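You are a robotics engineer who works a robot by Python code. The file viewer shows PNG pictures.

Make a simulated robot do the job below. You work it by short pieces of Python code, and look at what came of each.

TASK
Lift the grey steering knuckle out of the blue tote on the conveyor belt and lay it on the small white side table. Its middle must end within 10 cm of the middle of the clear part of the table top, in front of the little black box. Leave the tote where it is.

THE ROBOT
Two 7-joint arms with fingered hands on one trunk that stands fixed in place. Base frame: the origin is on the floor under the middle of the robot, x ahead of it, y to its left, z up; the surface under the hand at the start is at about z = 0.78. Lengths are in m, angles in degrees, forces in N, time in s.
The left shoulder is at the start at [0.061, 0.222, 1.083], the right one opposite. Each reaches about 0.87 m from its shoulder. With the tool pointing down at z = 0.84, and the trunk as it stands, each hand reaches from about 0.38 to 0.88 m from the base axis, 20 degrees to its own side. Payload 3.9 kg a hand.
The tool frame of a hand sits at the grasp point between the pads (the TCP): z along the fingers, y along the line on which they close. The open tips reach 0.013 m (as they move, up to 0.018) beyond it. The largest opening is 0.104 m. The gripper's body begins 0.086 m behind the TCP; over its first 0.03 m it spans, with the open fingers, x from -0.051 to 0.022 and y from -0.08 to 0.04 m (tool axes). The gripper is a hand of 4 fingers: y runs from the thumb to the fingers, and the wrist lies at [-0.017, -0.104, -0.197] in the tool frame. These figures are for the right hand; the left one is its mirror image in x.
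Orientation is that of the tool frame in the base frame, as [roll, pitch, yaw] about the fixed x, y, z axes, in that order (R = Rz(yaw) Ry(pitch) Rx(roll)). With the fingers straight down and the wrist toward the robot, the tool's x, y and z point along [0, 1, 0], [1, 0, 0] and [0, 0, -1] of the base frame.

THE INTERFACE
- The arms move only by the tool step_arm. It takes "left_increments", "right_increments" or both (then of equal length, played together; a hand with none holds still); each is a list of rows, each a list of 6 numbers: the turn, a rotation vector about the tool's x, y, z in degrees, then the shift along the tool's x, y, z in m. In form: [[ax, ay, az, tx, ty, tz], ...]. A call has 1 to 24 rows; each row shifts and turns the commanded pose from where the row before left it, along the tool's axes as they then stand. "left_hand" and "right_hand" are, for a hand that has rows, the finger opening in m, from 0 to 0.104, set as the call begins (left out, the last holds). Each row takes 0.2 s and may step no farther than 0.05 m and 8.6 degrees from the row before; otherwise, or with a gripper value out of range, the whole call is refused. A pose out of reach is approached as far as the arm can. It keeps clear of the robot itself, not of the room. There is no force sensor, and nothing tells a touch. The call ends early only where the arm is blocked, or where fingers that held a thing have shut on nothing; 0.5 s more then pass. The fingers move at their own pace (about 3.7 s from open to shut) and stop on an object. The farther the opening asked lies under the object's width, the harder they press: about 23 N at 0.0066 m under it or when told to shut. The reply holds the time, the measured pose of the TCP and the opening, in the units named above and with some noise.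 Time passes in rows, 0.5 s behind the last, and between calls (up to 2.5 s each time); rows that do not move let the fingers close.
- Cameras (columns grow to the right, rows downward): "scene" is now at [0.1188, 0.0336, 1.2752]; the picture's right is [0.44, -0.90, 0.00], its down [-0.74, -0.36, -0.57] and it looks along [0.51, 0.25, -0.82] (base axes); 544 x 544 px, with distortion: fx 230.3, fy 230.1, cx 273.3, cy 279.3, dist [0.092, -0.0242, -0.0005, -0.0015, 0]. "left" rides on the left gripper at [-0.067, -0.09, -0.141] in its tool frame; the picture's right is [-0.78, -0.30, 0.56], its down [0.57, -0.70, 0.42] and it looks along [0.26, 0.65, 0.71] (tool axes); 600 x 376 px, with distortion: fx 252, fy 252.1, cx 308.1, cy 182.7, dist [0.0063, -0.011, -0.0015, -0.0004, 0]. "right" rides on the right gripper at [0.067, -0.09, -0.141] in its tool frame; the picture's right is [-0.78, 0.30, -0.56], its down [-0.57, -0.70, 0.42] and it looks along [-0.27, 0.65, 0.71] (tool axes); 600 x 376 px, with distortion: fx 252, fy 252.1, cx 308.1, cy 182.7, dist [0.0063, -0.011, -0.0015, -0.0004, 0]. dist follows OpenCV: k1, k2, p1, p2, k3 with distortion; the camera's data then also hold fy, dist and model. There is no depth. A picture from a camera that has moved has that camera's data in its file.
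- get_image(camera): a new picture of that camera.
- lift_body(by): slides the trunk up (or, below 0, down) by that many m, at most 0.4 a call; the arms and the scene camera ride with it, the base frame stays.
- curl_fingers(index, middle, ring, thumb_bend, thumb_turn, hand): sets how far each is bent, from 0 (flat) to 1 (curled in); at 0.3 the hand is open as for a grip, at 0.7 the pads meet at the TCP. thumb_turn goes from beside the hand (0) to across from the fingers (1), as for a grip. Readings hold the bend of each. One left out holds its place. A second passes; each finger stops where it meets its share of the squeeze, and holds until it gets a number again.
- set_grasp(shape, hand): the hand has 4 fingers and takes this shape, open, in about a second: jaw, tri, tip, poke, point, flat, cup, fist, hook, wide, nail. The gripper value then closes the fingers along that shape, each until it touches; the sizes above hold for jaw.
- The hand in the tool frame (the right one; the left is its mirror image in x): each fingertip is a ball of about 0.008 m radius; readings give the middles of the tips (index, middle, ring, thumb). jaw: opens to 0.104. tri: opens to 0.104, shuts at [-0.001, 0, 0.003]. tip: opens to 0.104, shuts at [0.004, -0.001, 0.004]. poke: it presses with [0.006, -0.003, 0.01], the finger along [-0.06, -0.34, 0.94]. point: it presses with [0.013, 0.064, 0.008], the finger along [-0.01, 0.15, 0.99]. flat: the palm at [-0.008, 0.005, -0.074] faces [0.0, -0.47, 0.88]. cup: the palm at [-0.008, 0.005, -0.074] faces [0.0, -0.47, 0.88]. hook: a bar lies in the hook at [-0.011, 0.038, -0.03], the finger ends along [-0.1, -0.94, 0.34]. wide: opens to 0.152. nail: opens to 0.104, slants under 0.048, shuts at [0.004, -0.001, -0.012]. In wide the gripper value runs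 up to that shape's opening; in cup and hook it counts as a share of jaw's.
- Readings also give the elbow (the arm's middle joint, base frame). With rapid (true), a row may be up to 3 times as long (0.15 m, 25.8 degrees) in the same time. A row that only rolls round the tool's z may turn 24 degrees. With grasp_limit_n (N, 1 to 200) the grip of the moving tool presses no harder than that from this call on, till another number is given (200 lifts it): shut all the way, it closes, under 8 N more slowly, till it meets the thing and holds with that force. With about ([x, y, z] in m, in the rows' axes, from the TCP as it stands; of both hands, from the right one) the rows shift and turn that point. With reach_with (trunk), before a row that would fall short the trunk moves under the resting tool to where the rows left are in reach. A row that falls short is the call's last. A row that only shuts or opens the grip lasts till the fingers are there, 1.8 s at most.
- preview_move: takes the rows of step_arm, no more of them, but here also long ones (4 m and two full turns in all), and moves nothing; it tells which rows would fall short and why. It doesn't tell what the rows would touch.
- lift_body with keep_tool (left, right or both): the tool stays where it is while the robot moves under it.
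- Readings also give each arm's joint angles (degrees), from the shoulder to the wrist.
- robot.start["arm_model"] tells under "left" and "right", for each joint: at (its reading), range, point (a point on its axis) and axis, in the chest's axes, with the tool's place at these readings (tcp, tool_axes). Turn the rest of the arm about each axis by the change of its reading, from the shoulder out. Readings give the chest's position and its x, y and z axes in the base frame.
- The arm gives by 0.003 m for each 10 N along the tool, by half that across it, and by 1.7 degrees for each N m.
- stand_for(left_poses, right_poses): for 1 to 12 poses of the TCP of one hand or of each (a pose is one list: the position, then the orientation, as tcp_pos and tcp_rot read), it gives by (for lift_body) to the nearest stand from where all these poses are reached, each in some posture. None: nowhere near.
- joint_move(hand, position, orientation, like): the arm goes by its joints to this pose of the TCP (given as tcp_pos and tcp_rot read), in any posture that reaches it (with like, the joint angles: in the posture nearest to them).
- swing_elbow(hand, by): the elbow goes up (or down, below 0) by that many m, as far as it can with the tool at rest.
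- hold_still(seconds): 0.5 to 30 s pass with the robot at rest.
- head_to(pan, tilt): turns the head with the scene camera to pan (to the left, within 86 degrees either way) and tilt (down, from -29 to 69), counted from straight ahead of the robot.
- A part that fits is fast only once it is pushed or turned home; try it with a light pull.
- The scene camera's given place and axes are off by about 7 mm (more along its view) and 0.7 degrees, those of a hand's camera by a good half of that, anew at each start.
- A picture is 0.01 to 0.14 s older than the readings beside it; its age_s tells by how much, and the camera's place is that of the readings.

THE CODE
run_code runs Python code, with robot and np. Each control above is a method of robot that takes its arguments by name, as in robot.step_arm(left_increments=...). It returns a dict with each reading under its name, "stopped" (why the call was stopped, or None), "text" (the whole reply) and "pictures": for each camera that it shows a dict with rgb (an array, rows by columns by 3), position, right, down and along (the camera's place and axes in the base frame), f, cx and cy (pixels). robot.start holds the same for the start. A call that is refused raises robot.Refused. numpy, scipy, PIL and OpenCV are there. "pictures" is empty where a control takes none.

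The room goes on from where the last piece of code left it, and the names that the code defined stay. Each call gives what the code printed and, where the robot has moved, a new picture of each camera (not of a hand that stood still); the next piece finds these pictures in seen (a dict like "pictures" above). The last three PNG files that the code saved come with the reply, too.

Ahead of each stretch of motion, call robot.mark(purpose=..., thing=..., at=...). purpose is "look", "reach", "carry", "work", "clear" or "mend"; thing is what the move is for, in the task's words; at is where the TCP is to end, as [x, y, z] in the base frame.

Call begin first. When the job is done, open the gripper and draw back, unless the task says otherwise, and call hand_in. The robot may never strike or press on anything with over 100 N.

Request:
begin()

```text
The code runs in /workdir/runs/start0.
clock: 0.0
left_tcp_pos: [0.3461, 0.4976, 1.0531]
left_tcp_rot: [179.9, 0.1, 89.9]
left_finger_gap: 0.1038
left_shape: jaw
left_bend: [0.3, 0.3, 0.3, 0.3, 0.98]
left_fingertips: [[-0.0117, 0.0584, 0.0028], [0.011, 0.06, 0.0045], [0.0356, 0.06, 0.0002], [0.0006, -0.0599, 0.001]]
left_joint angles: [-26.6, 65.1, 68.6, 128.8, 89.5, -98.7, 11.3]
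left_elbow: [-0.0094, 0.4901, 0.9976]
right_tcp_pos: [0.5786, 0.1088, 1.0485]
right_tcp_rot: [-180.0, -0.1, 90.0]
right_finger_gap: 0.1038
right_shape: jaw
right_bend: [0.3, 0.3, 0.3, 0.3, 0.98]
right_fingertips: [[0.0119, 0.0584, 0.0032], [-0.0107, 0.0606, 0.0036], [-0.0352, 0.0583, 0.0003], [0.0005, -0.0596, 0.0011]]
right_joint angles: [102.9, 29.8, -64.8, 73.6, -111.4, 88.8, -115.9]
right_elbow: [0.3669, -0.228, 1.1904]
trunk travel left (down, up): [-0.534, 0.406]
chest position: [0.0012, -0.0002, 1.0808]
chest axes: [[1.0, -0.0004, -0.0001], [0.0004, 1.0, -0.0002], [0.0001, 0.0002, 1.0]]
head pan, tilt: [26.0, 55.4]
at 0 s; pictures: scene, right, left
```

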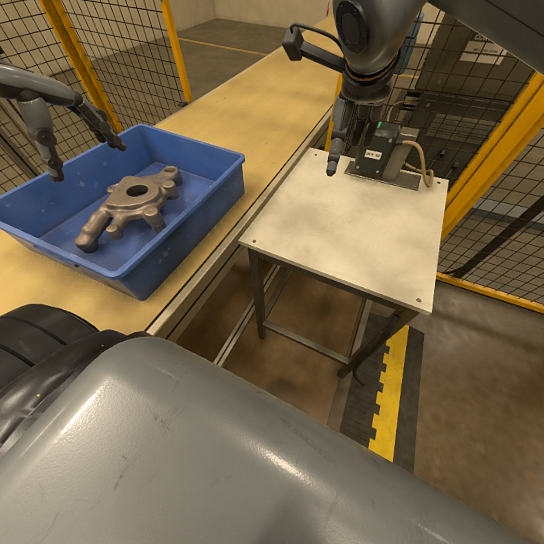

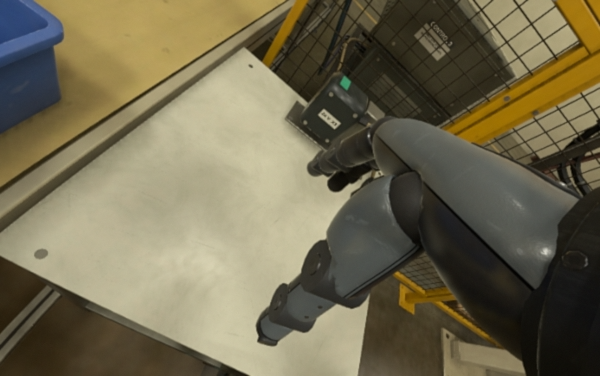

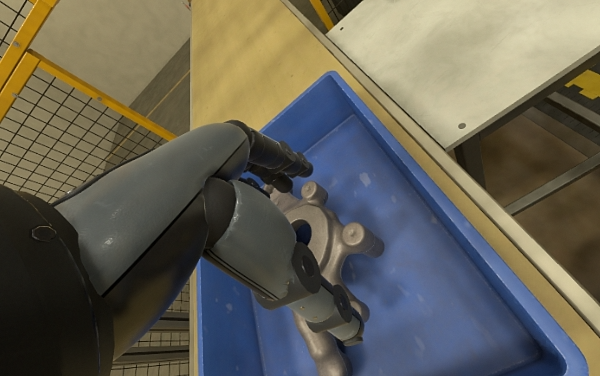

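```python
import cv2, json
from PIL import Image
S=robot.start
print(S.keys())
for k,v in S['pictures'].items():
    print(k,{a:(b if a!='rgb' else b.shape) for a,b in v.items()})
print(S['arm_model'])
P0=S['pictures']
def crop(p,box,sc,name):
    im=Image.fromarray(p['rgb']).crop(box); im=im.resize((int(im.width*sc),int(im.height*sc)),Image.LANCZOS); im.save(name)
crop(P0['scene'],(0,110,270,320),4,'a.png')
crop(P0['left'],(190,130,440,376),4,'b.png')
crop(P0['scene'],(220,90,470,340),4,'c.png')
```

```text
dict_keys(['stopped', 'text', 'clock', 'left_tcp_pos', 'left_tcp_rot', 'left_finger_gap', 'left_shape', 'left_bend', 'left_fingertips', 'left_joint angles', 'left_elbow', 'right_tcp_pos', 'right_tcp_rot', 'right_finger_gap', 'right_shape', 'right_bend', 'right_fingertips', 'right_joint angles', 'right_elbow', 'trunk travel left (down, up)', 'chest position', 'chest axes', 'head pan, tilt', 'pictures', 'arm_model'])
scene {'position': array([0.1188, 0.0336, 1.2752]), 'right': array([ 4.376e-01, -8.992e-01,  1.000e-04]), 'down': array([-0.7405, -0.3605, -0.5672]), 'along': array([ 0.5101,  0.2482, -0.8236]), 'f': 230.3, 'cx': 273.3, 'cy': 279.3, 'fy': 230.1, 'dist': array([ 0.092 , -0.0242, -0.0005, -0.0015,  0.    ]), 'model': 'radial', 'age_s': 0.043, 'rgb': (544, 544, 3)}
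right {'position': array([0.4872, 0.1773, 1.1904]), 'right': array([ 0.2937, -0.7771,  0.5566]), 'down': array([-0.7022, -0.5705, -0.4259]), 'along': array([ 0.6485, -0.2658, -0.7133]), 'f': 252.0, 'cx': 308.1, 'cy': 182.7, 'fy': 252.1, 'dist': array([ 0.0063, -0.011 , -0.0015, -0.0004,  0.    ]), 'model': 'radial', 'age_s': 0.05, 'rgb': (376, 600, 3)}
left {'position': array([0.2557, 0.4321, 1.194 ]), 'right': array([-0.2988, -0.7747, -0.5573]), 'down': array([-0.6999,  0.5749, -0.4238]), 'along': array([ 0.6488,  0.2634, -0.714 ]), 'f': 252.0, 'cx': 308.1, 'cy': 182.7, 'fy': 252.1, 'dist': array([ 0.0063, -0.011 , -0.0015, -0.0004,  0.    ]), 'model': 'radial', 'age_s': 0.024, 'rgb': (376, 600, 3)}
{'left': {'at': [-26.58, 65.11, 68.59, 128.8, 89.52, -98.67, 11.34], 'range': [[-66.0, 170.0], [-23.0, 147.0], [-147.0, 147.0], [2.0, 144.0], [-164.0, 164.0], [-115.0, 115.0], [-172.0, 172.0]], 'point': [[0.0698, 0.1533, 0.0001], [0.0607, 0.2222, 0.0022], [0.0347, 0.2991, -0.0284], [-0.0071, 0.4922, -0.0815], [0.0723, 0.5001, -0.0014], [0.2404, 0.5151, 0.169], [0.2735, 0.5151, 0.1251]], 'axis': [[0.0, -0.9553, -0.2957], [0.8944, 0.1323, -0.4273], [0.2998, -0.8863, 0.3531], [0.7116, -0.0388, -0.7016], [-0.6831, 0.1956, -0.7037], [-0.1586, -0.9802, -0.1185], [-0.6017, 0.0008, 0.7987]], 'slides': [False, False, False, False, False, False, False], 'tcp': [0.3448, 0.4982, -0.0276], 'tool_axes': [[0.0016, 1.0, 0.0002], [1.0, -0.0016, -0.0001], [-0.0001, 0.0002, -1.0]]}, 'right': {'at': [102.87, 29.8, -64.83, 73.64, -111.36, 88.82, -115.94], 'range': [[-66.0, 170.0], [-23.0, 147.0], [-147.0, 147.0], [2.0, 144.0], [-164.0, 164.0], [-115.0, 115.0], [-172.0, 172.0]], 'point': [[0.0698, -0.1537, 0.0], [0.0899, -0.2158, 0.024], [0.1724, -0.2284, 0.0477], [0.3679, -0.2284, 0.1081], [0.4337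, -0.1427, 0.1413], [0.4734, 0.0925, 0.1652], [0.5065, 0.0925, 0.1213]], 'axis': [[0.0, -0.9554, 0.2953], [0.2229, -0.2879, -0.9314], [0.9513, -0.1445, 0.2723], [-0.2923, -0.142, 0.9457], [0.362, 0.8989, 0.2469], [-0.7179, 0.4378, -0.5413], [0.602, -0.0001, -0.7985]], 'slides': [False, False, False, False, False, False, False], 'tcp': [0.5779, 0.1093, -0.0313], 'tool_axes': [[0.0004, 1.0, 0.0002], [1.0, -0.0004, 0.0002], [0.0002, 0.0002, -1.0]]}}
at 0 s; pictures: a.png, b.png, c.png
```

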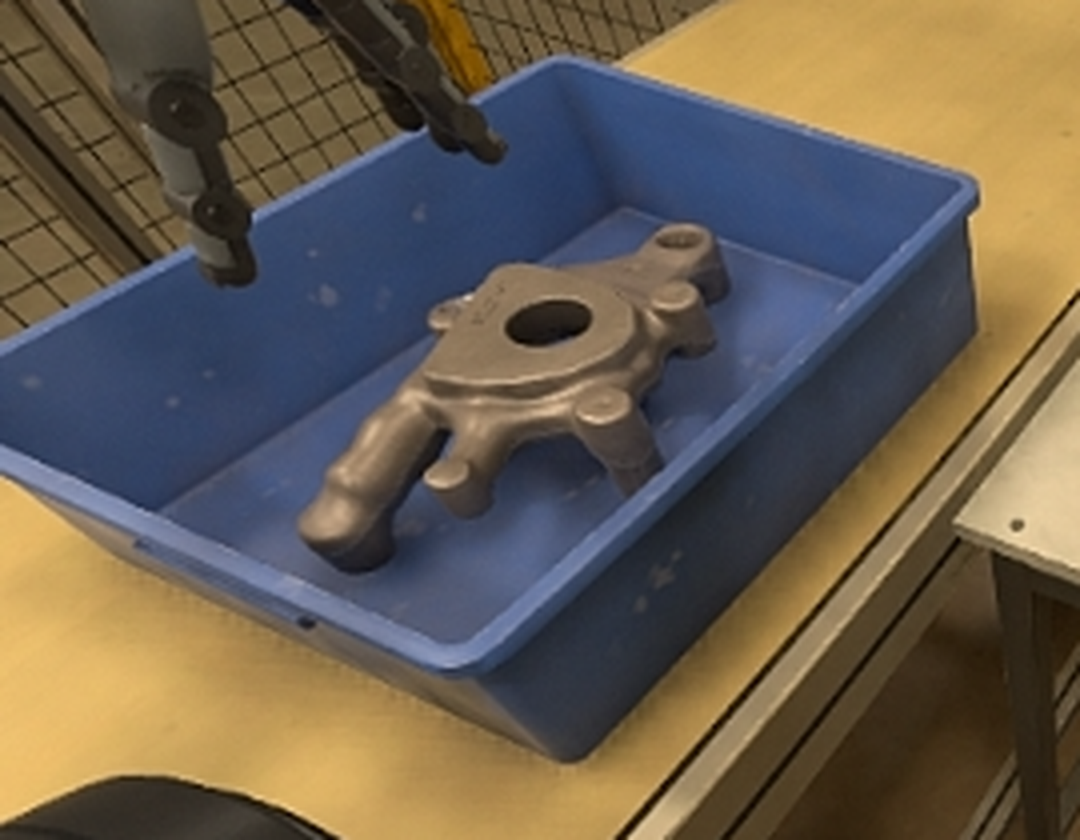

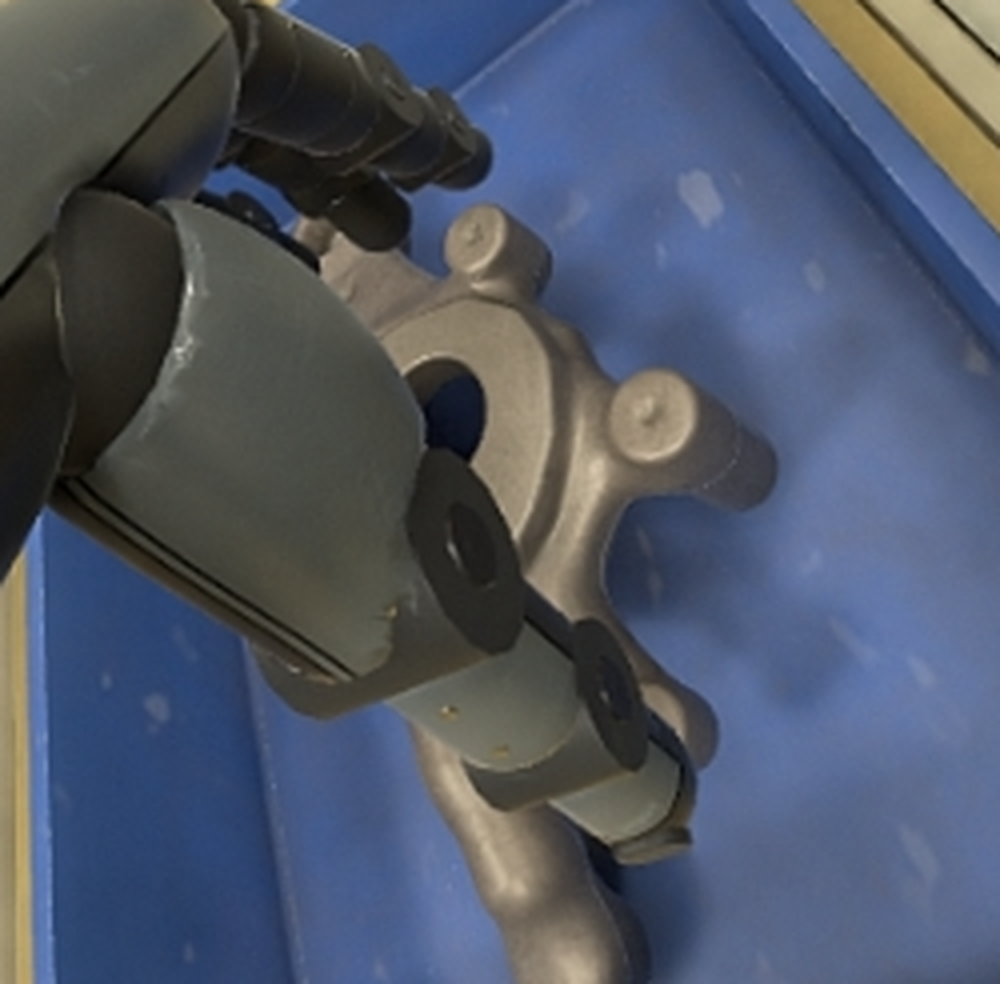

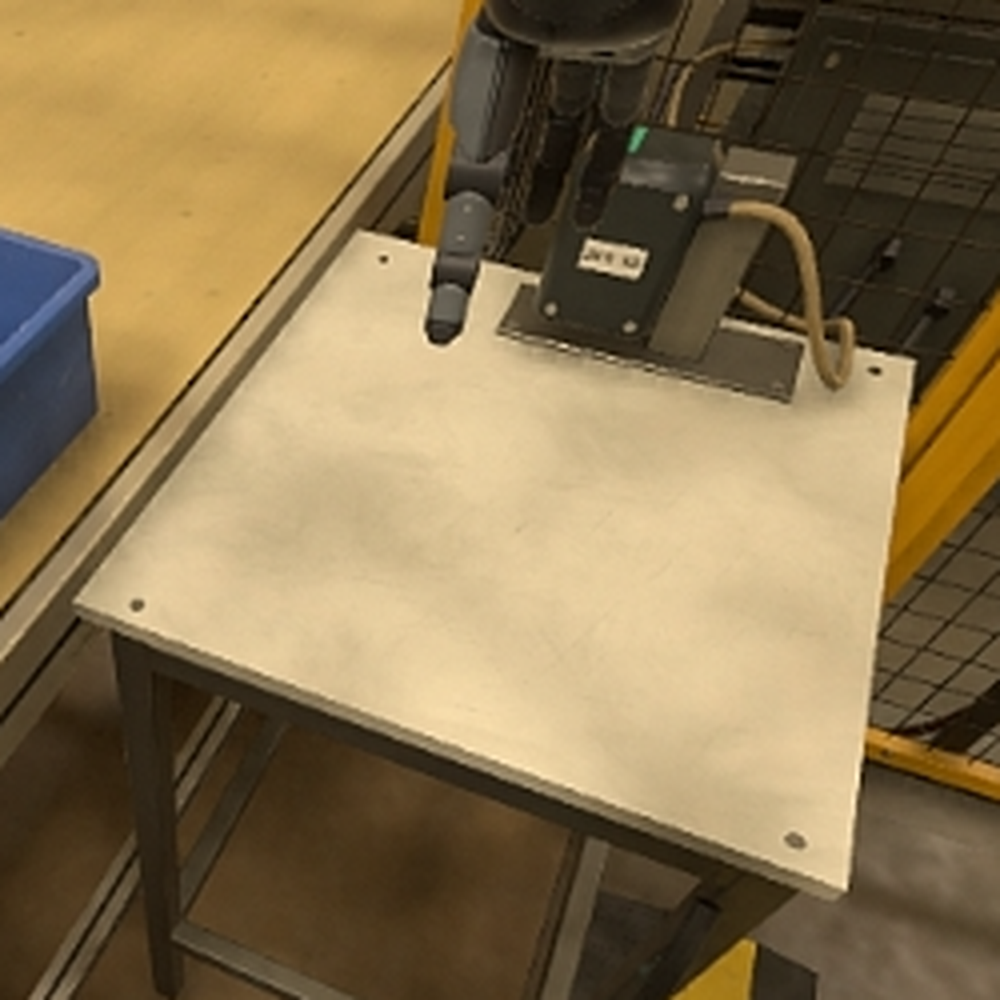

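```python
np.set_printoptions(precision=4,suppress=True)
def KD(p): return np.array([[p['f'],0,p['cx']],[0,p['fy'],p['cy']],[0,0,1.]]),np.array(p['dist'],float)
def Rc(p): return np.array([p['right'],p['down'],p['along']],float).T
def ray(p,uv):
    K,D=KD(p); n=cv2.undistortPointsIter(np.array([[uv]],float),K,D,None,None,(3,100,1e-9))[0,0]
    d=Rc(p)@np.array([n[0],n[1],1]); return np.array(p['position'],float),d/np.linalg.norm(d)
def onz(p,uv,z):
    o,d=ray(p,uv); return o+d*(z-o[2])/d[2]
def proj(p,X):
    X=np.atleast_2d(np.array(X,float)); K,D=KD(p); c=(X-p['position'])@Rc(p)
    return cv2.projectPoints(c,np.zeros(3),np.zeros(3),K,D)[0][:,0]
def tri(*obs):
    A=np.zeros((3,3));b=np.zeros(3);rs=[]
    for p,uv in obs:
        o,d=ray(p,uv);M=np.eye(3)-np.outer(d,d);A+=M;b+=M@o;rs.append((o,M))
    X=np.linalg.solve(A,b);return X,[round(float(np.linalg.norm(M@(X-o))),4) for o,M in rs]
sc,L,R=P0['scene'],P0['left'],P0['right']
a=lambda x,y:(x/4-.375,110+y/4-.375)
b=lambda x,y:(190+x/4-.375,130+y/4-.375)
c=lambda x,y:(220+x/4-.375,90+y/4-.375)
print('leg boss',tri((sc,a(606,404)),(L,b(651,412))))
print('boss far',tri((sc,a(675,295)),(L,b(474,236))))
print('table hole near left',tri((sc,c(137,605)),(L,(462,126)),(R,(41,254))))
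print('table hole far left',tri((sc,c(383,259)),(L,(342,28.5)),(R,(250.5,66))))
print('tote far right rim',tri((sc,a(972,183)),(L,(333,72)),(R,(62,27))))
print('tote near right rim',tri((sc,a(462,668)),(L,(586,366))))
for z in (.78,):
  for n,uv in dict(nl=c(75,603),nr=c(846,890),fr=c(915,360),fl=c(360,231),pl=c(497,332),pr=c(793,402)).items(): print(n,onz(sc,uv,z))
```

```text
leg boss (array([0.4136, 0.5151, 0.8853]), [0.0003, 0.0003])
boss far (array([0.5214, 0.5489, 0.8882]), [0.001, 0.001])
table hole near left (array([0.5221, 0.2902, 0.7851]), [0.0026, 0.0024, 0.0028])
table hole far left (array([1.0378, 0.2884, 0.7919]), [0.0086, 0.0014, 0.0073])
tote far right rim (array([0.6938, 0.4052, 0.9207]), [0.006, 0.0043, 0.0067])
tote near right rim (array([0.2191, 0.4019, 0.9194]), [0.0008, 0.0008])
nl [0.5056 0.3358 0.78  ]
nr [ 0.502  -0.1847  0.78  ]
fr [ 1.0695 -0.1804  0.78  ]
fl [1.0853 0.3369 0.78  ]
pl [0.9713 0.1576 0.78  ]
pr [ 0.969 -0.097  0.78 ]
at 0 s; pictures: none, as the robot has not moved
```

```python
def ortho(p,z,x0,x1,y0,y1,res=0.0005,name=None,grid=0.05):
    xs=np.arange(x1,x0,-res);ys=np.arange(y1,y0,-res)
    X,Y=np.meshgrid(xs,ys,indexing='ij');Pp=np.stack([X,Y,np.full_like(X,z)],-1).reshape(-1,3)
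    uv=proj(p,Pp).reshape(len(xs),len(ys),2).astype(np.float32)
    im=cv2.remap(p['rgb'],uv[...,0],uv[...,1],cv2.INTER_CUBIC).copy()
    for x in np.arange(np.ceil(x0/grid)*grid,x1,grid):
        r=int((x1-x)/res);cv2.line(im,(0,r),(im.shape[1],r),(0,255,0),1);cv2.putText(im,'%.2f'%x,(2,r-3),0,.45,(255,255,255),1)
    for y in np.arange(np.ceil(y0/grid)*grid,y1,grid):
        r=int((y1-y)/res);cv2.line(im,(r,0),(r,im.shape[0]),(0,255,0),1);cv2.putText(im,'%.2f'%y,(r+2,12),0,.45,(255,255,255),1)
    if name: Image.fromarray(im).save(name)
    return im
ortho(sc,.888,.2,.7,.35,.85,name='a.png')
ortho(L,.888,.2,.7,.35,.85,name='b.png')
crop(sc,(65,155,195,265),8,'c.png')
for n,uv in dict(fl=a(562,57),fr=a(972,183),nr=a(462,668)).items(): print(n,onz(sc,uv,.92))
for n,uv in dict(fl=a(625,207),nl=a(160,515)).items(): print(n,onz(sc,uv,.785))
print(onz(sc,a(570,762),.78),onz(sc,a(977,330),.78))
print(tri((sc,a(977,330)),(R,(61,99))))
```

```text
fl [0.6927 0.7818 0.92  ]
fr [0.6876 0.4077 0.92  ]
nr [0.2182 0.4016 0.92  ]
fl [0.7135 0.8129 0.785 ]
nl [0.2652 0.8142 0.785 ]
[0.2336 0.4384 0.78  ] [0.7109 0.4349 0.78  ]
(array([0.6992, 0.4254, 0.7895]), [0.0015, 0.0015])
at 0 s; pictures: a.png, b.png, c.png
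```

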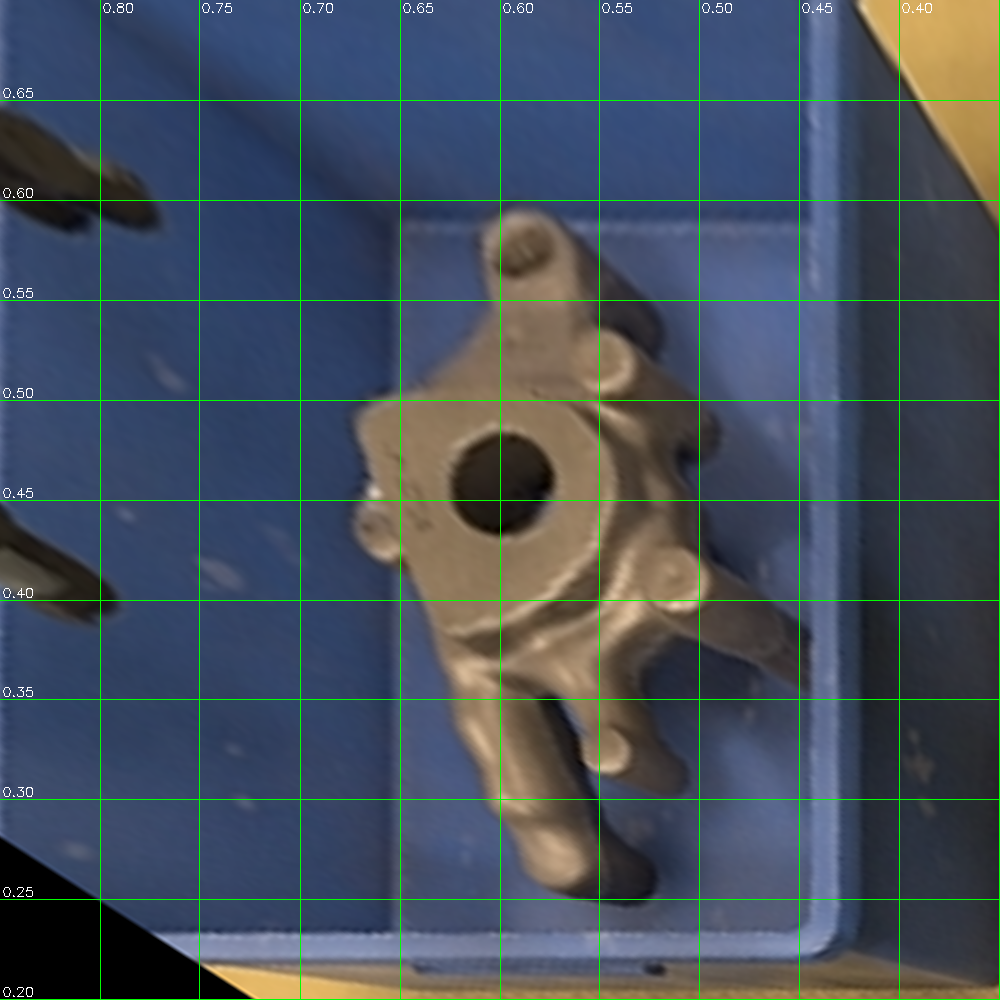

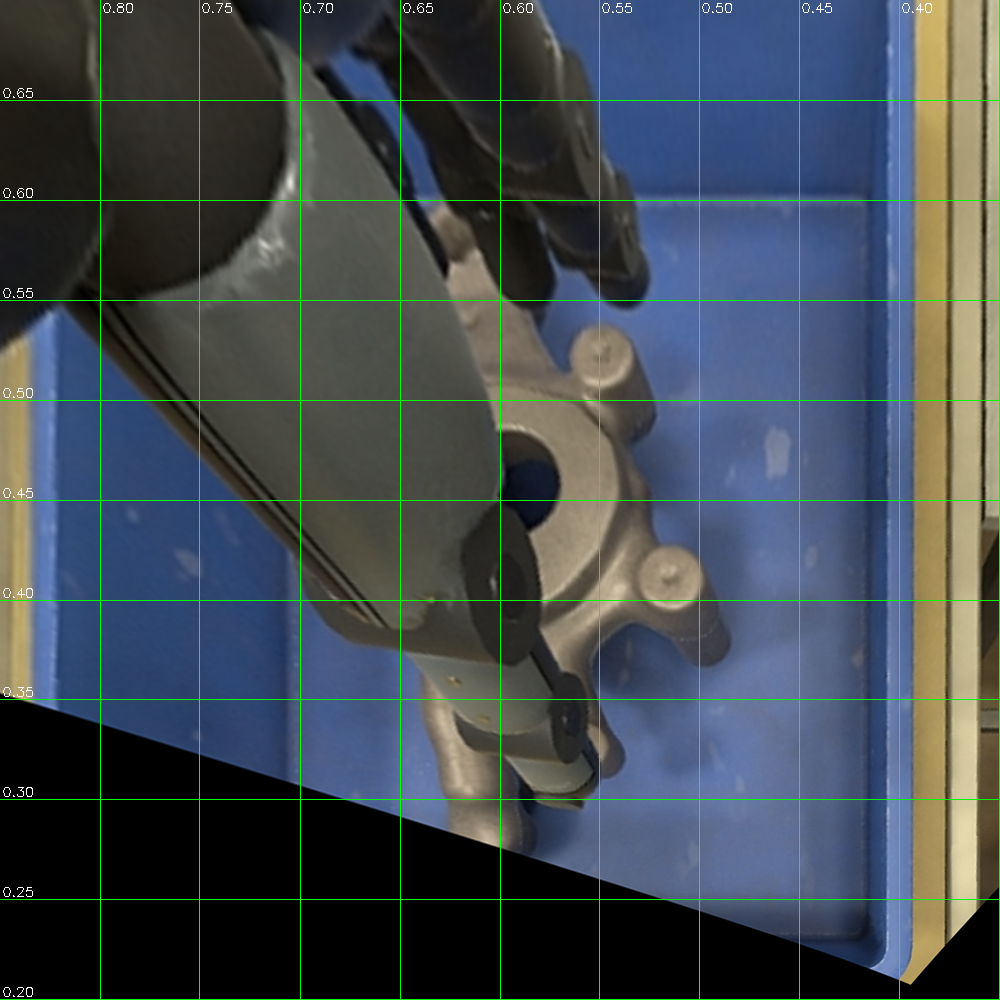

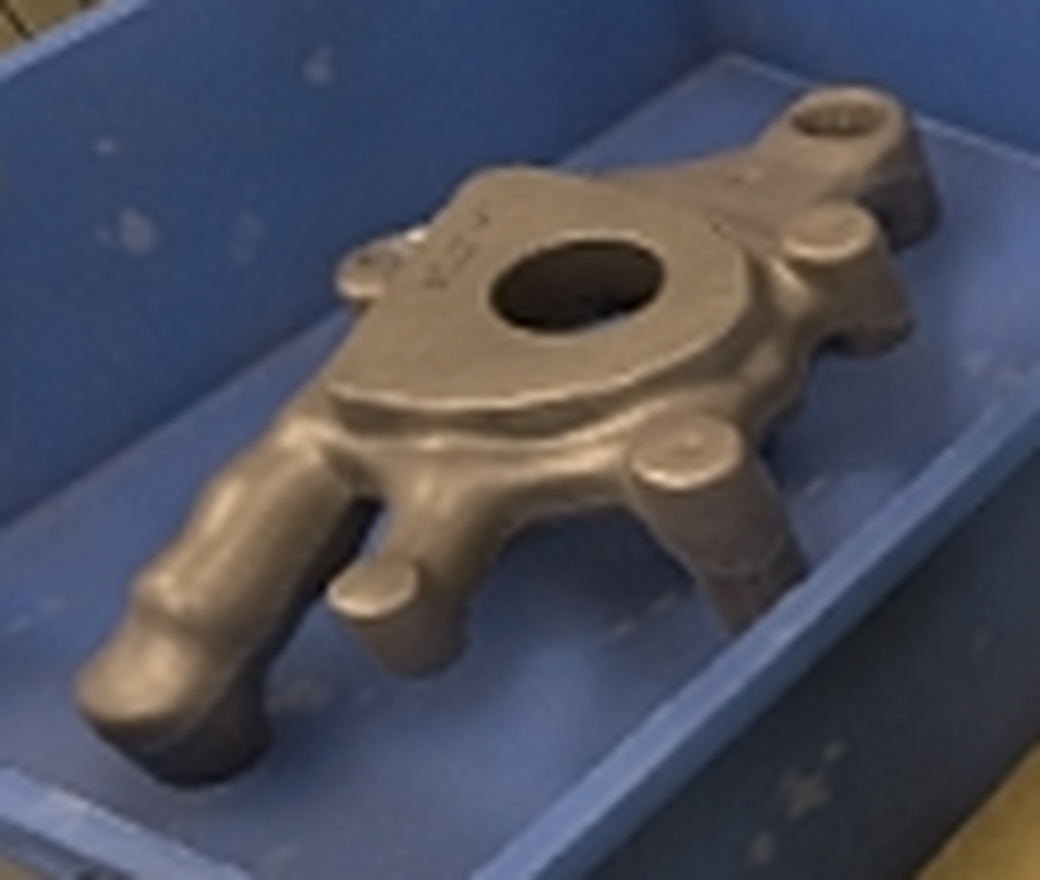

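```python
from scipy.spatial.transform import Rotation as Rot, Slerp
def RR(rpy): return Rot.from_euler('xyz',rpy,degrees=True)
def rows_from(poses):
    out=[]
    for (p0,r0),(p1,r1) in zip(poses[:-1],poses[1:]):
        out.append([float(v) for v in np.r_[(r0.inv()*r1).as_rotvec(degrees=True),r0.inv().apply(np.array(p1)-p0)]])
    return out
def line(p0,r0,p1,r1,n,ease=True):
    s=np.linspace(0,1,n+1)
    if ease: s=0.5-0.5*np.cos(np.pi*s)
    sl=Slerp([0,1],Rot.concatenate([r0,r1]))
    return [(np.array(p0)+(np.array(p1)-np.array(p0))*t,sl(min(t,1))) for t in s]
def pose(r,h): return np.array(r[h+'_tcp_pos']),RR(r[h+'_tcp_rot'])
pl=pose(S,'left');pr=pose(S,'right')
for yaw in (21,200):
    W=[pl,(np.array([.445,.6,1.04]),RR([180,0,yaw])),(np.array([.445,.6,.85]),RR([180,0,yaw])),(np.array([.445,.6,1.04]),RR([180,0,yaw])),(np.array([.72,.08,1.04]),RR([180,0,21 if yaw==21 else 110])),(np.array([.72,.08,.84]),RR([180,0,21 if yaw==21 else 110]))]
    q=(np.array([.42,-.33,1.05]),RR([180,0,90]))
    WR=[pr,q,q,q,q,q]
    print(yaw,robot.preview_move(left_increments=rows_from(W),right_increments=rows_from(WR))['text'])
print(onz(sc,c(870,745),0.05),onz(sc,(543,308),0.05))
```

```text
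21 every row is in reach
left fingertips at the last pose, as now bent (base frame): [[0.728, 0.022, 0.835], [0.75, 0.029, 0.834], [0.773, 0.038, 0.838], [0.697, 0.137, 0.838]]
right fingertips at the last pose, as now bent (base frame): [[0.478, -0.317, 1.049], [0.479, -0.34, 1.048], [0.478, -0.364, 1.052], [0.359, -0.329, 1.051]]
200 left hand would fall short: row 4, 5 (row 4: joint 1, 2 at its end (1 is at the shoulder); short by 0.223 m and 34.0 degrees; the last pose is in reach with the trunk moved by 0.05 m; with reach_with the robot looks for a place from which the rows are in reach)
left fingertips at the last pose, as now bent (base frame): [[0.778, 0.09, 0.835], [0.771, 0.112, 0.834], [0.763, 0.135, 0.838], [0.662, 0.061, 0.838]]
right fingertips at the last pose, as now bent (base frame): [[0.478, -0.317, 1.049], [0.479, -0.34, 1.048], [0.478, -0.364, 1.052], [0.359, -0.329, 1.051]]
[ 1.3527 -0.5144  0.05  ] [ 1.361  -1.0368  0.05  ]
at 0 s; pictures: scene
```

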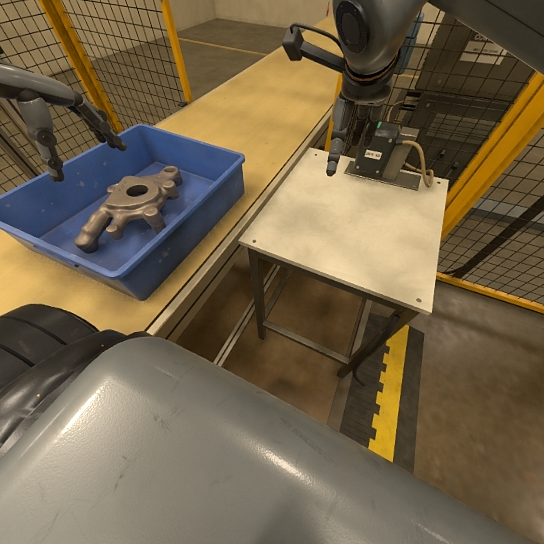

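```python
tl=(np.array([.445,.602,1.04]),RR([180,0,20])); tr=(np.array([.48,-.28,1.05]),RR([180,0,120]))
rl=rows_from(line(*pl,*tl,15)); rr=rows_from(line(*pr,*tr,15))
pv=robot.preview_move(left_increments=rl,right_increments=rr)['text'];print(pv)
if pv.startswith('every'):
    robot.mark(purpose='reach',thing='grey steering knuckle',at=[.445,.602,1.04])
    r=robot.step_arm(left_increments=rl,right_increments=rr);print(r['text'])
    cl=tl
```

```text
right hand would fall short: row 12, 13, 14 (row 12: joint 7 at its end (1 is at the shoulder); short by 0.004 m and 1.0 degrees; another posture of the arm reaches the last pose; with reach_with the robot looks for a place from which the rows are in reach)
left fingertips at the last pose, as now bent (base frame): [[0.453, 0.543, 1.037], [0.475, 0.55, 1.036], [0.497, 0.559, 1.04], [0.423, 0.659, 1.039]]
right fingertips at the last pose, as now bent (base frame): [[0.524, -0.239, 1.048], [0.537, -0.259, 1.047], [0.548, -0.28, 1.051], [0.427, -0.309, 1.05]]
at 0 s; pictures: scene
```

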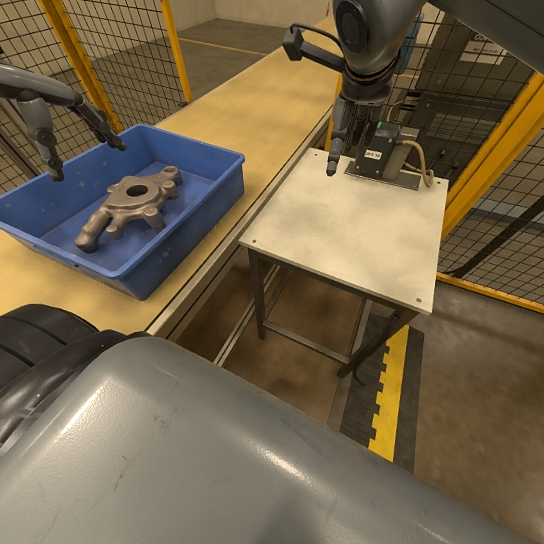

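```python
tr=(np.array([.48,-.27,1.05]),RR([180,0,105]))
rr=rows_from(line(*pr,*tr,15))
pv=robot.preview_move(left_increments=rl,right_increments=rr)['text'];print(pv)
if pv.startswith('every'):
    robot.mark(purpose='reach',thing='grey steering knuckle',at=[.445,.602,1.04])
    r=robot.step_arm(left_increments=rl,right_increments=rr);print(r['text'])
    cl=tl
```

```text
every row is in reach
left fingertips at the last pose, as now bent (base frame): [[0.453, 0.543, 1.037], [0.475, 0.55, 1.036], [0.497, 0.559, 1.04], [0.423, 0.659, 1.039]]
right fingertips at the last pose, as now bent (base frame): [[0.533, -0.242, 1.048], [0.54, -0.264, 1.047], [0.545, -0.288, 1.051], [0.421, -0.285, 1.05]]
clock: 3.5
left_tcp_pos: [0.4435, 0.604, 1.0399]
left_tcp_rot: [-179.9, 0.3, 20.3]
left_finger_gap: 0.1038
left_shape: jaw
left_bend: [0.3, 0.3, 0.3, 0.3, 0.98]
left_fingertips: [[-0.0117, 0.0584, 0.0028], [0.011, 0.06, 0.0045], [0.0356, 0.06, 0.0002], [0.0006, -0.0599, 0.001]]
left_joint angles: [41.2, 90.0, -7.9, 55.7, 116.0, -115.3, -76.3]
left_elbow: [0.1648, 0.4985, 1.1234]
right_tcp_pos: [0.4792, -0.2682, 1.0513]
right_tcp_rot: [-179.9, 0.0, 104.8]
right_finger_gap: 0.1038
right_shape: jaw
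right_bend: [0.3, 0.3, 0.3, 0.3, 0.98]
right_fingertips: [[0.0119, 0.0584, 0.0032], [-0.0107, 0.0606, 0.0036], [-0.0353, 0.0603, 0.0005], [0.0005, -0.0596, 0.0011]]
right_joint angles: [68.5, 112.1, -50.8, 115.9, -72.1, 61.7, -167.3]
right_elbow: [0.0957, -0.4879, 1.1965]
left joints allow a turn about the tool's z of: [0.0, -20.0]
right joints allow a turn about the tool's z of: [340.0, 0.0]
trunk travel left (down, up): [-0.534, 0.406]
chest position: [0.0009, -0.0002, 1.0809]
chest axes: [[1.0, 0.0, 0.0001], [0.0, 1.0, -0.0002], [-0.0001, 0.0002, 1.0]]
head pan, tilt: [26.0, 55.4]
at 4 s; pictures: scene, right, left
```

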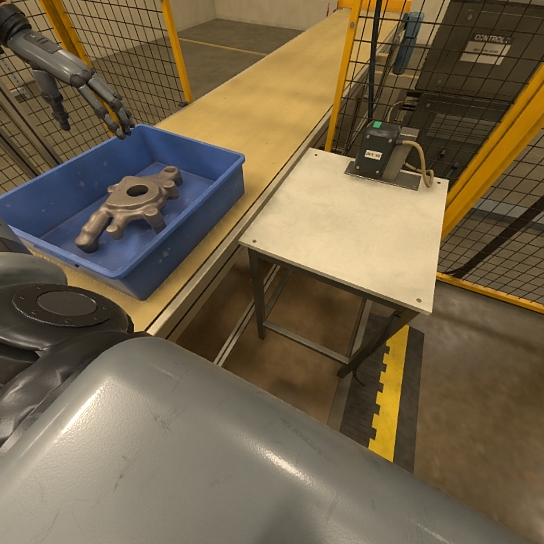

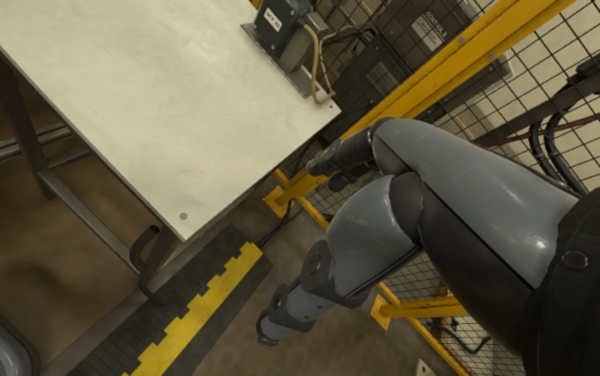

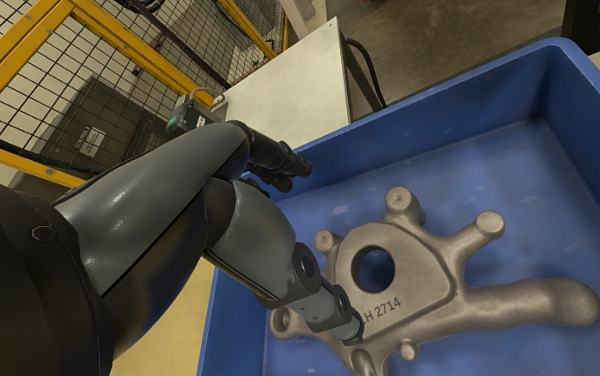

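```python
P1=seen.copy();L1=P1['left'];sc1=P1['scene']
crop(L1,(260,170,600,376),3.5,'c.png')
ortho(L1,.888,.22,.66,.42,.80,res=.0004,name='a.png')
ortho(L1,.86,.22,.66,.42,.80,res=.0004,name='b.png')
print(L1['position'])
print('leg boss',tri((sc,a(606,404)),(L,b(651,412)),(L1,(398.5,199))))
print('boss far',tri((sc,a(675,295)),(L,b(474,236)),(L1,(323,240))))
print('boss near',tri((sc,a(446,474)),(L1,(489.5,222))))
print('hole',tri((sc,a(548,322)),(L1,(373,269))))
print('far eye',tri((sc,a(681,238)),(L1,(281,321))))
```

```text
[0.3492 0.6655 1.1829]
leg boss (array([0.4131, 0.5173, 0.8827]), [0.0023, 0.0021, 0.0041])
boss far (array([0.5226, 0.5512, 0.8853]), [0.0005, 0.0025, 0.0024])
boss near (array([0.3291, 0.5664, 0.874 ]), [0.0026, 0.0026])
hole (array([0.4557, 0.5999, 0.8874]), [0.0024, 0.0024])
far eye (array([0.6231, 0.6477, 0.846 ]), [0.0018, 0.0018])
at 4 s; pictures: c.png, a.png, b.png
```

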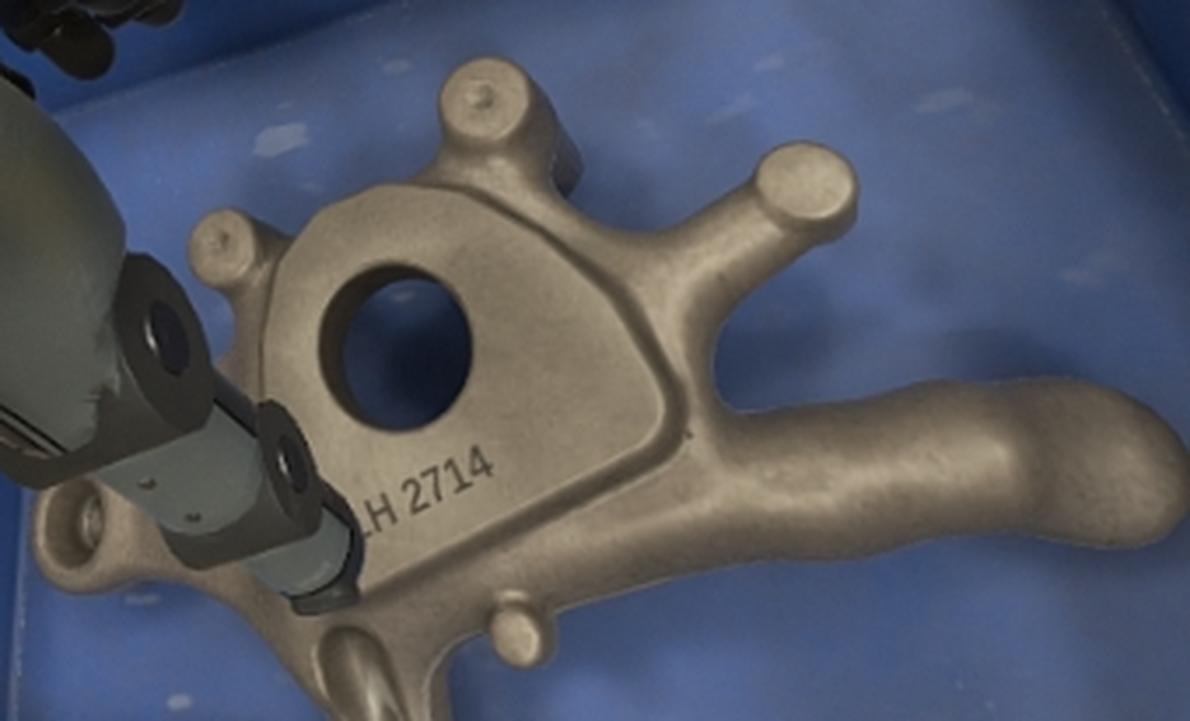

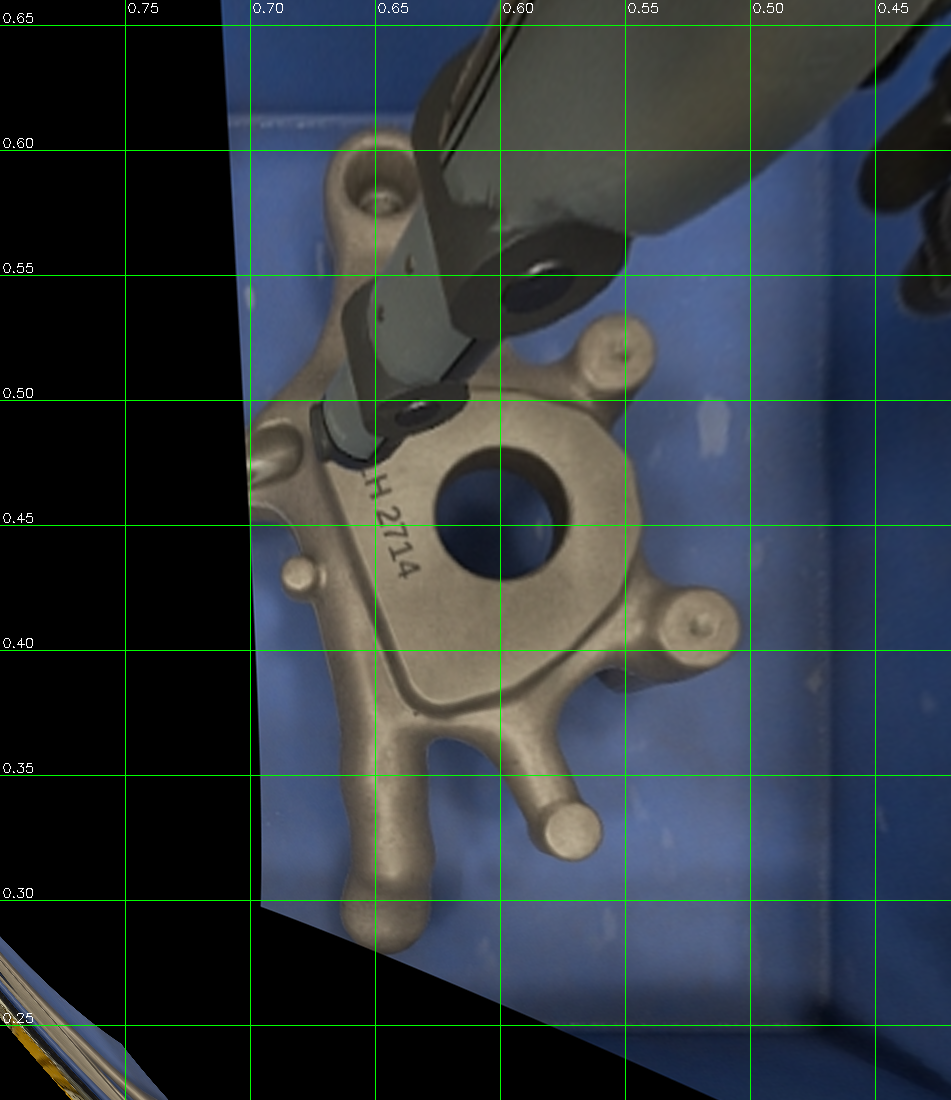

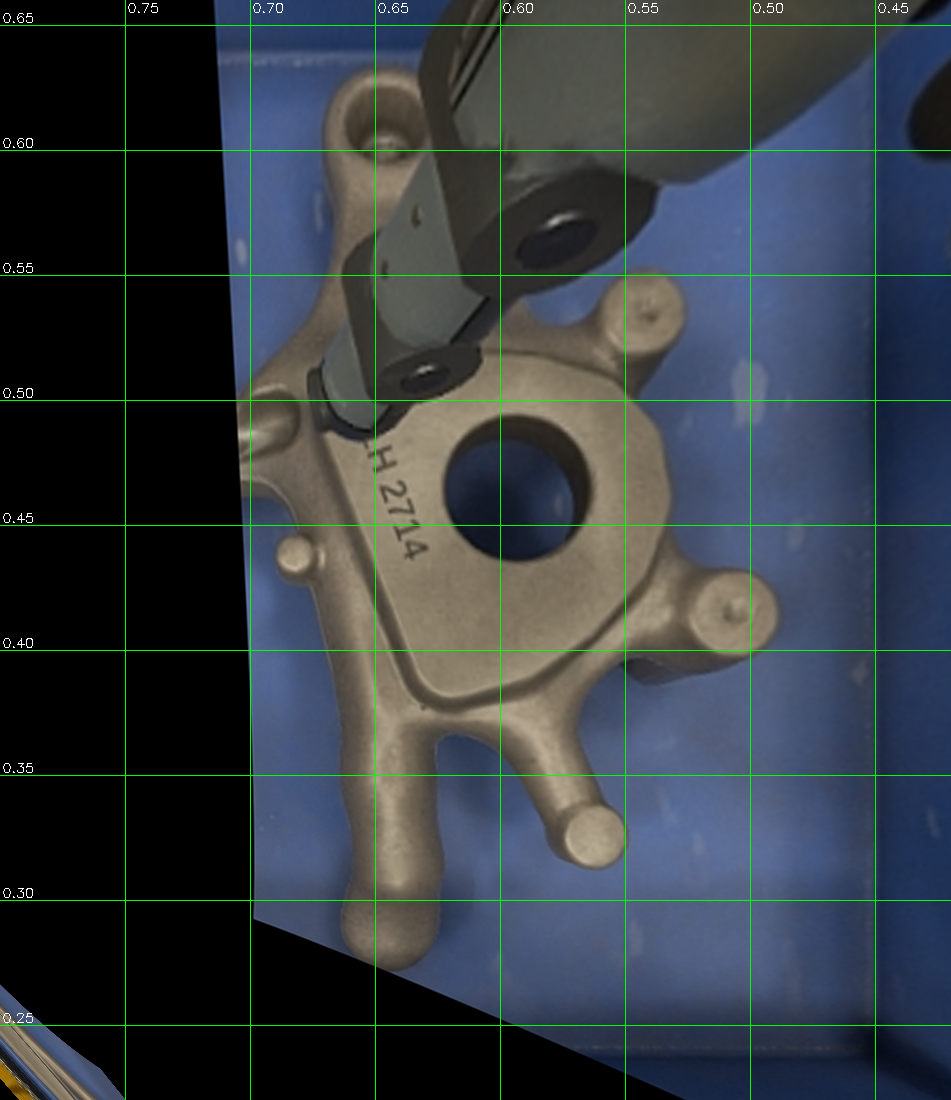

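```python
def planeview(p,o,ex,ey,u0,u1,v0,v1,res,name,grid=.02):
    us=np.arange(u0,u1,res);vs=np.arange(v0,v1,res);U,V=np.meshgrid(us,vs)
    Pp=(np.array(o)+U[...,None]*ex+V[...,None]*ey).reshape(-1,3)
    uv=proj(p,Pp).reshape(len(vs),len(us),2).astype(np.float32)
    im=cv2.remap(p['rgb'],uv[...,0],uv[...,1],cv2.INTER_CUBIC); im=(255*(im/255.)**.65).astype(np.uint8).copy()
    for u in np.arange(np.ceil(u0/grid)*grid,u1,grid):
        cv2.putText(im,'%.2f'%u,(int((u-u0)/res)+2,12),0,.4,(255,255,255),1)
        for v in np.arange(np.ceil(v0/grid)*grid,v1,grid):
            cv2.circle(im,(int((u-u0)/res),int((v-v0)/res)),2,(0,255,0),-1)
            cv2.putText(im,'%.2f'%v,(2,int((v-v0)/res)),0,.4,(255,255,255),1)
    Image.fromarray(im).save(name)
p,q=pose(S,'left');M=q.as_matrix()
planeview(sc,p,M[:,1],M[:,2],-.12,.12,-.16,.04,.00025,'a.png')
crop(sc1,(0,10,160,160),6,'b.png')
crop(sc,(0,55,140,195),7,'c.png')
```

```text
at 4 s; pictures: a.png, b.png, c.png
```

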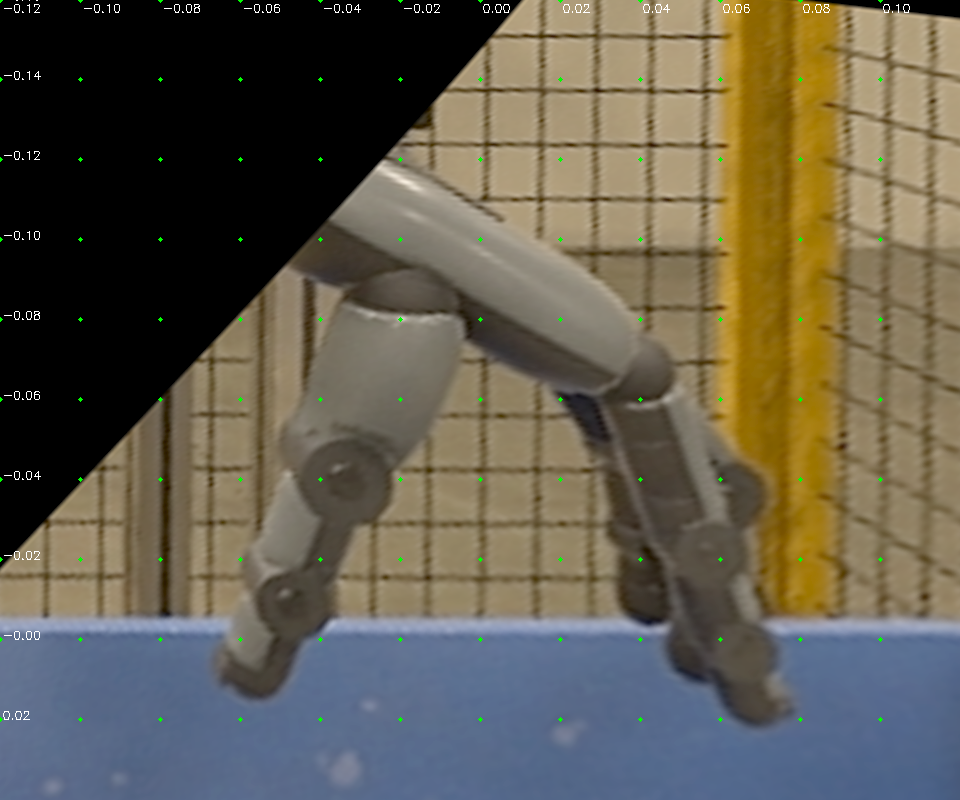

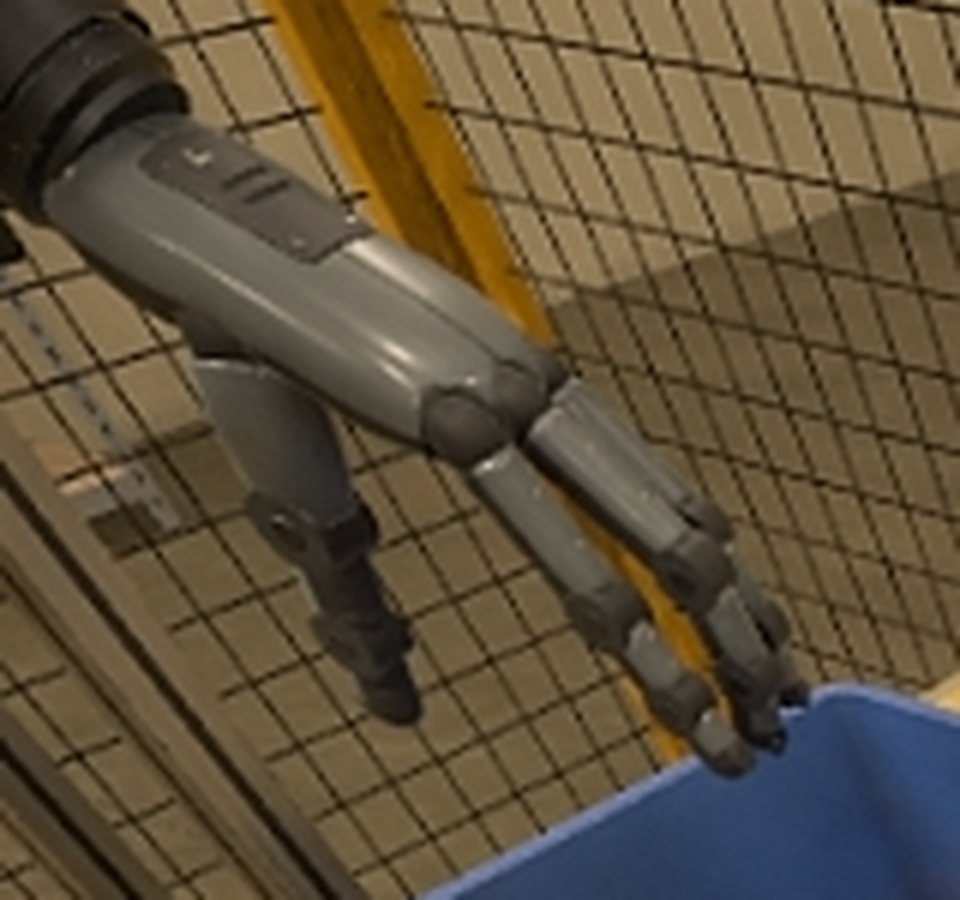

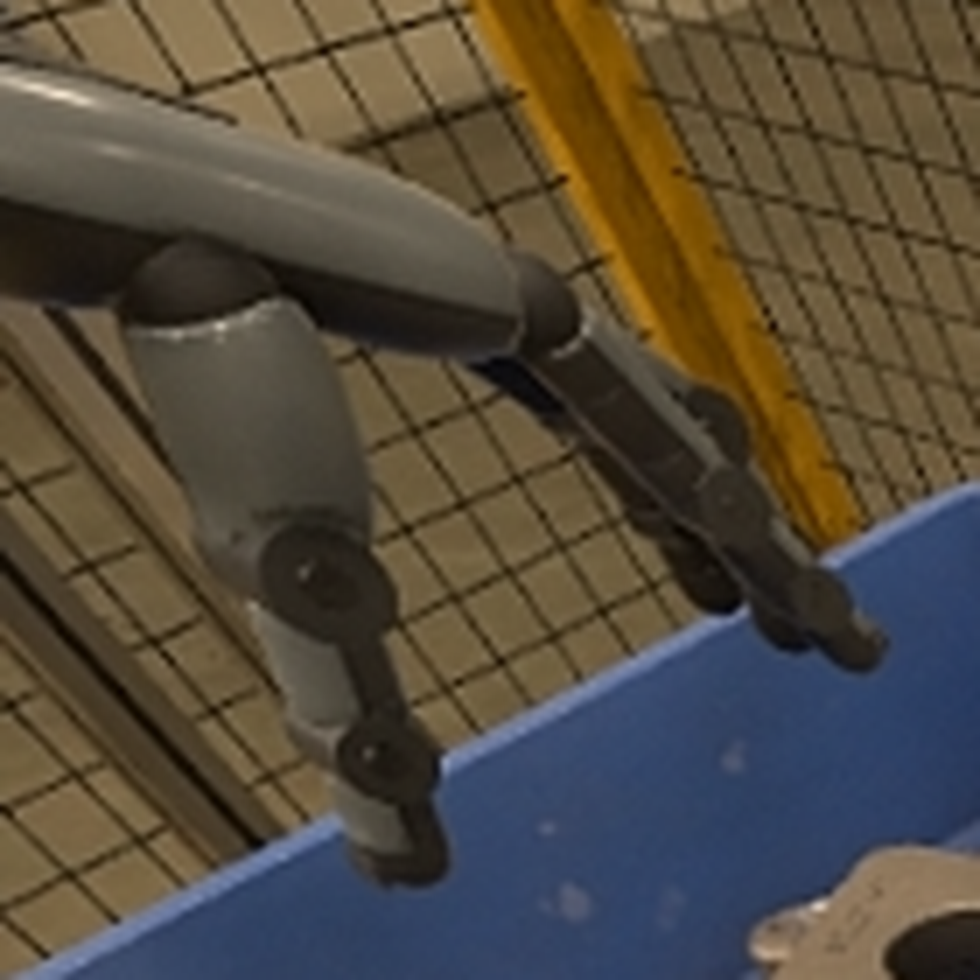

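```python
yaw=29;C=np.array([.4555,.5995,0]);u=np.array([-np.sin(np.radians(yaw)),np.cos(np.radians(yaw)),0]);tx=np.array([u[1],-u[0],0])
G=C+u*.024-.002*tx;print(G);Q=RR([180,0,yaw]);Z=np.array([0,0,1.])
for yw in (29,45,60,90):
    W=[cl,(G+.92*Z,Q),(G+.85*Z,Q),(G+1.03*Z,Q),(np.array([.72,.08,1.03]),RR([180,0,yw])),(np.array([.72,.08,.835]),RR([180,0,yw]))]
    print(yw,robot.preview_move(left_increments=rows_from(W))['text'])
# hand camera check against the fingertip readings
p,q=pose(r,'left');T=p+q.apply(r['left_fingertips'])
im=cv2.resize(L1['rgb'][120:376,220:420],None,fx=4,fy=4,interpolation=cv2.INTER_CUBIC); im=(255*(im/255.)**.6).astype(np.uint8)
for t,uv in zip(T,proj(L1,T)):
    d=(t-L1['position'])@L1['along'];cv2.circle(im,(int((uv[0]-220+.5)*4),int((uv[1]-120+.5)*4)),int(.008/d*252*4),(0,255,0),1)
Image.fromarray(im).save('a.png')
im=cv2.resize(sc1['rgb'][80:160,30:150],None,fx=8,fy=8,interpolation=cv2.INTER_CUBIC)
for t,uv in zip(T,proj(sc1,T)):
    cv2.circle(im,(int((uv[0]-30+.5)*8),int((uv[1]-80+.5)*8)),4,(0,255,0),-1)
Image.fromarray(im).save('b.png')
```

```text
[0.4421 0.6195 0.    ]
29 every row is in reach
left fingertips at the last pose, as now bent (base frame): [[0.737, 0.024, 0.831], [0.757, 0.034, 0.83], [0.778, 0.046, 0.834], [0.689, 0.134, 0.833]]
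45 every row is in reach
left fingertips at the last pose, as now bent (base frame): [[0.752, 0.031, 0.831], [0.769, 0.047, 0.83], [0.786, 0.064, 0.834], [0.676, 0.124, 0.833]]
60 every row is in reach
left fingertips at the last pose, as now bent (base frame): [[0.764, 0.041, 0.831], [0.776, 0.061, 0.83], [0.788, 0.082, 0.834], [0.666, 0.111, 0.833]]
90 every row is in reach
left fingertips at the last pose, as now bent (base frame): [[0.777, 0.069, 0.831], [0.778, 0.092, 0.83], [0.778, 0.116, 0.834], [0.658, 0.081, 0.833]]
at 4 s; pictures: scene, a.png, b.png
```

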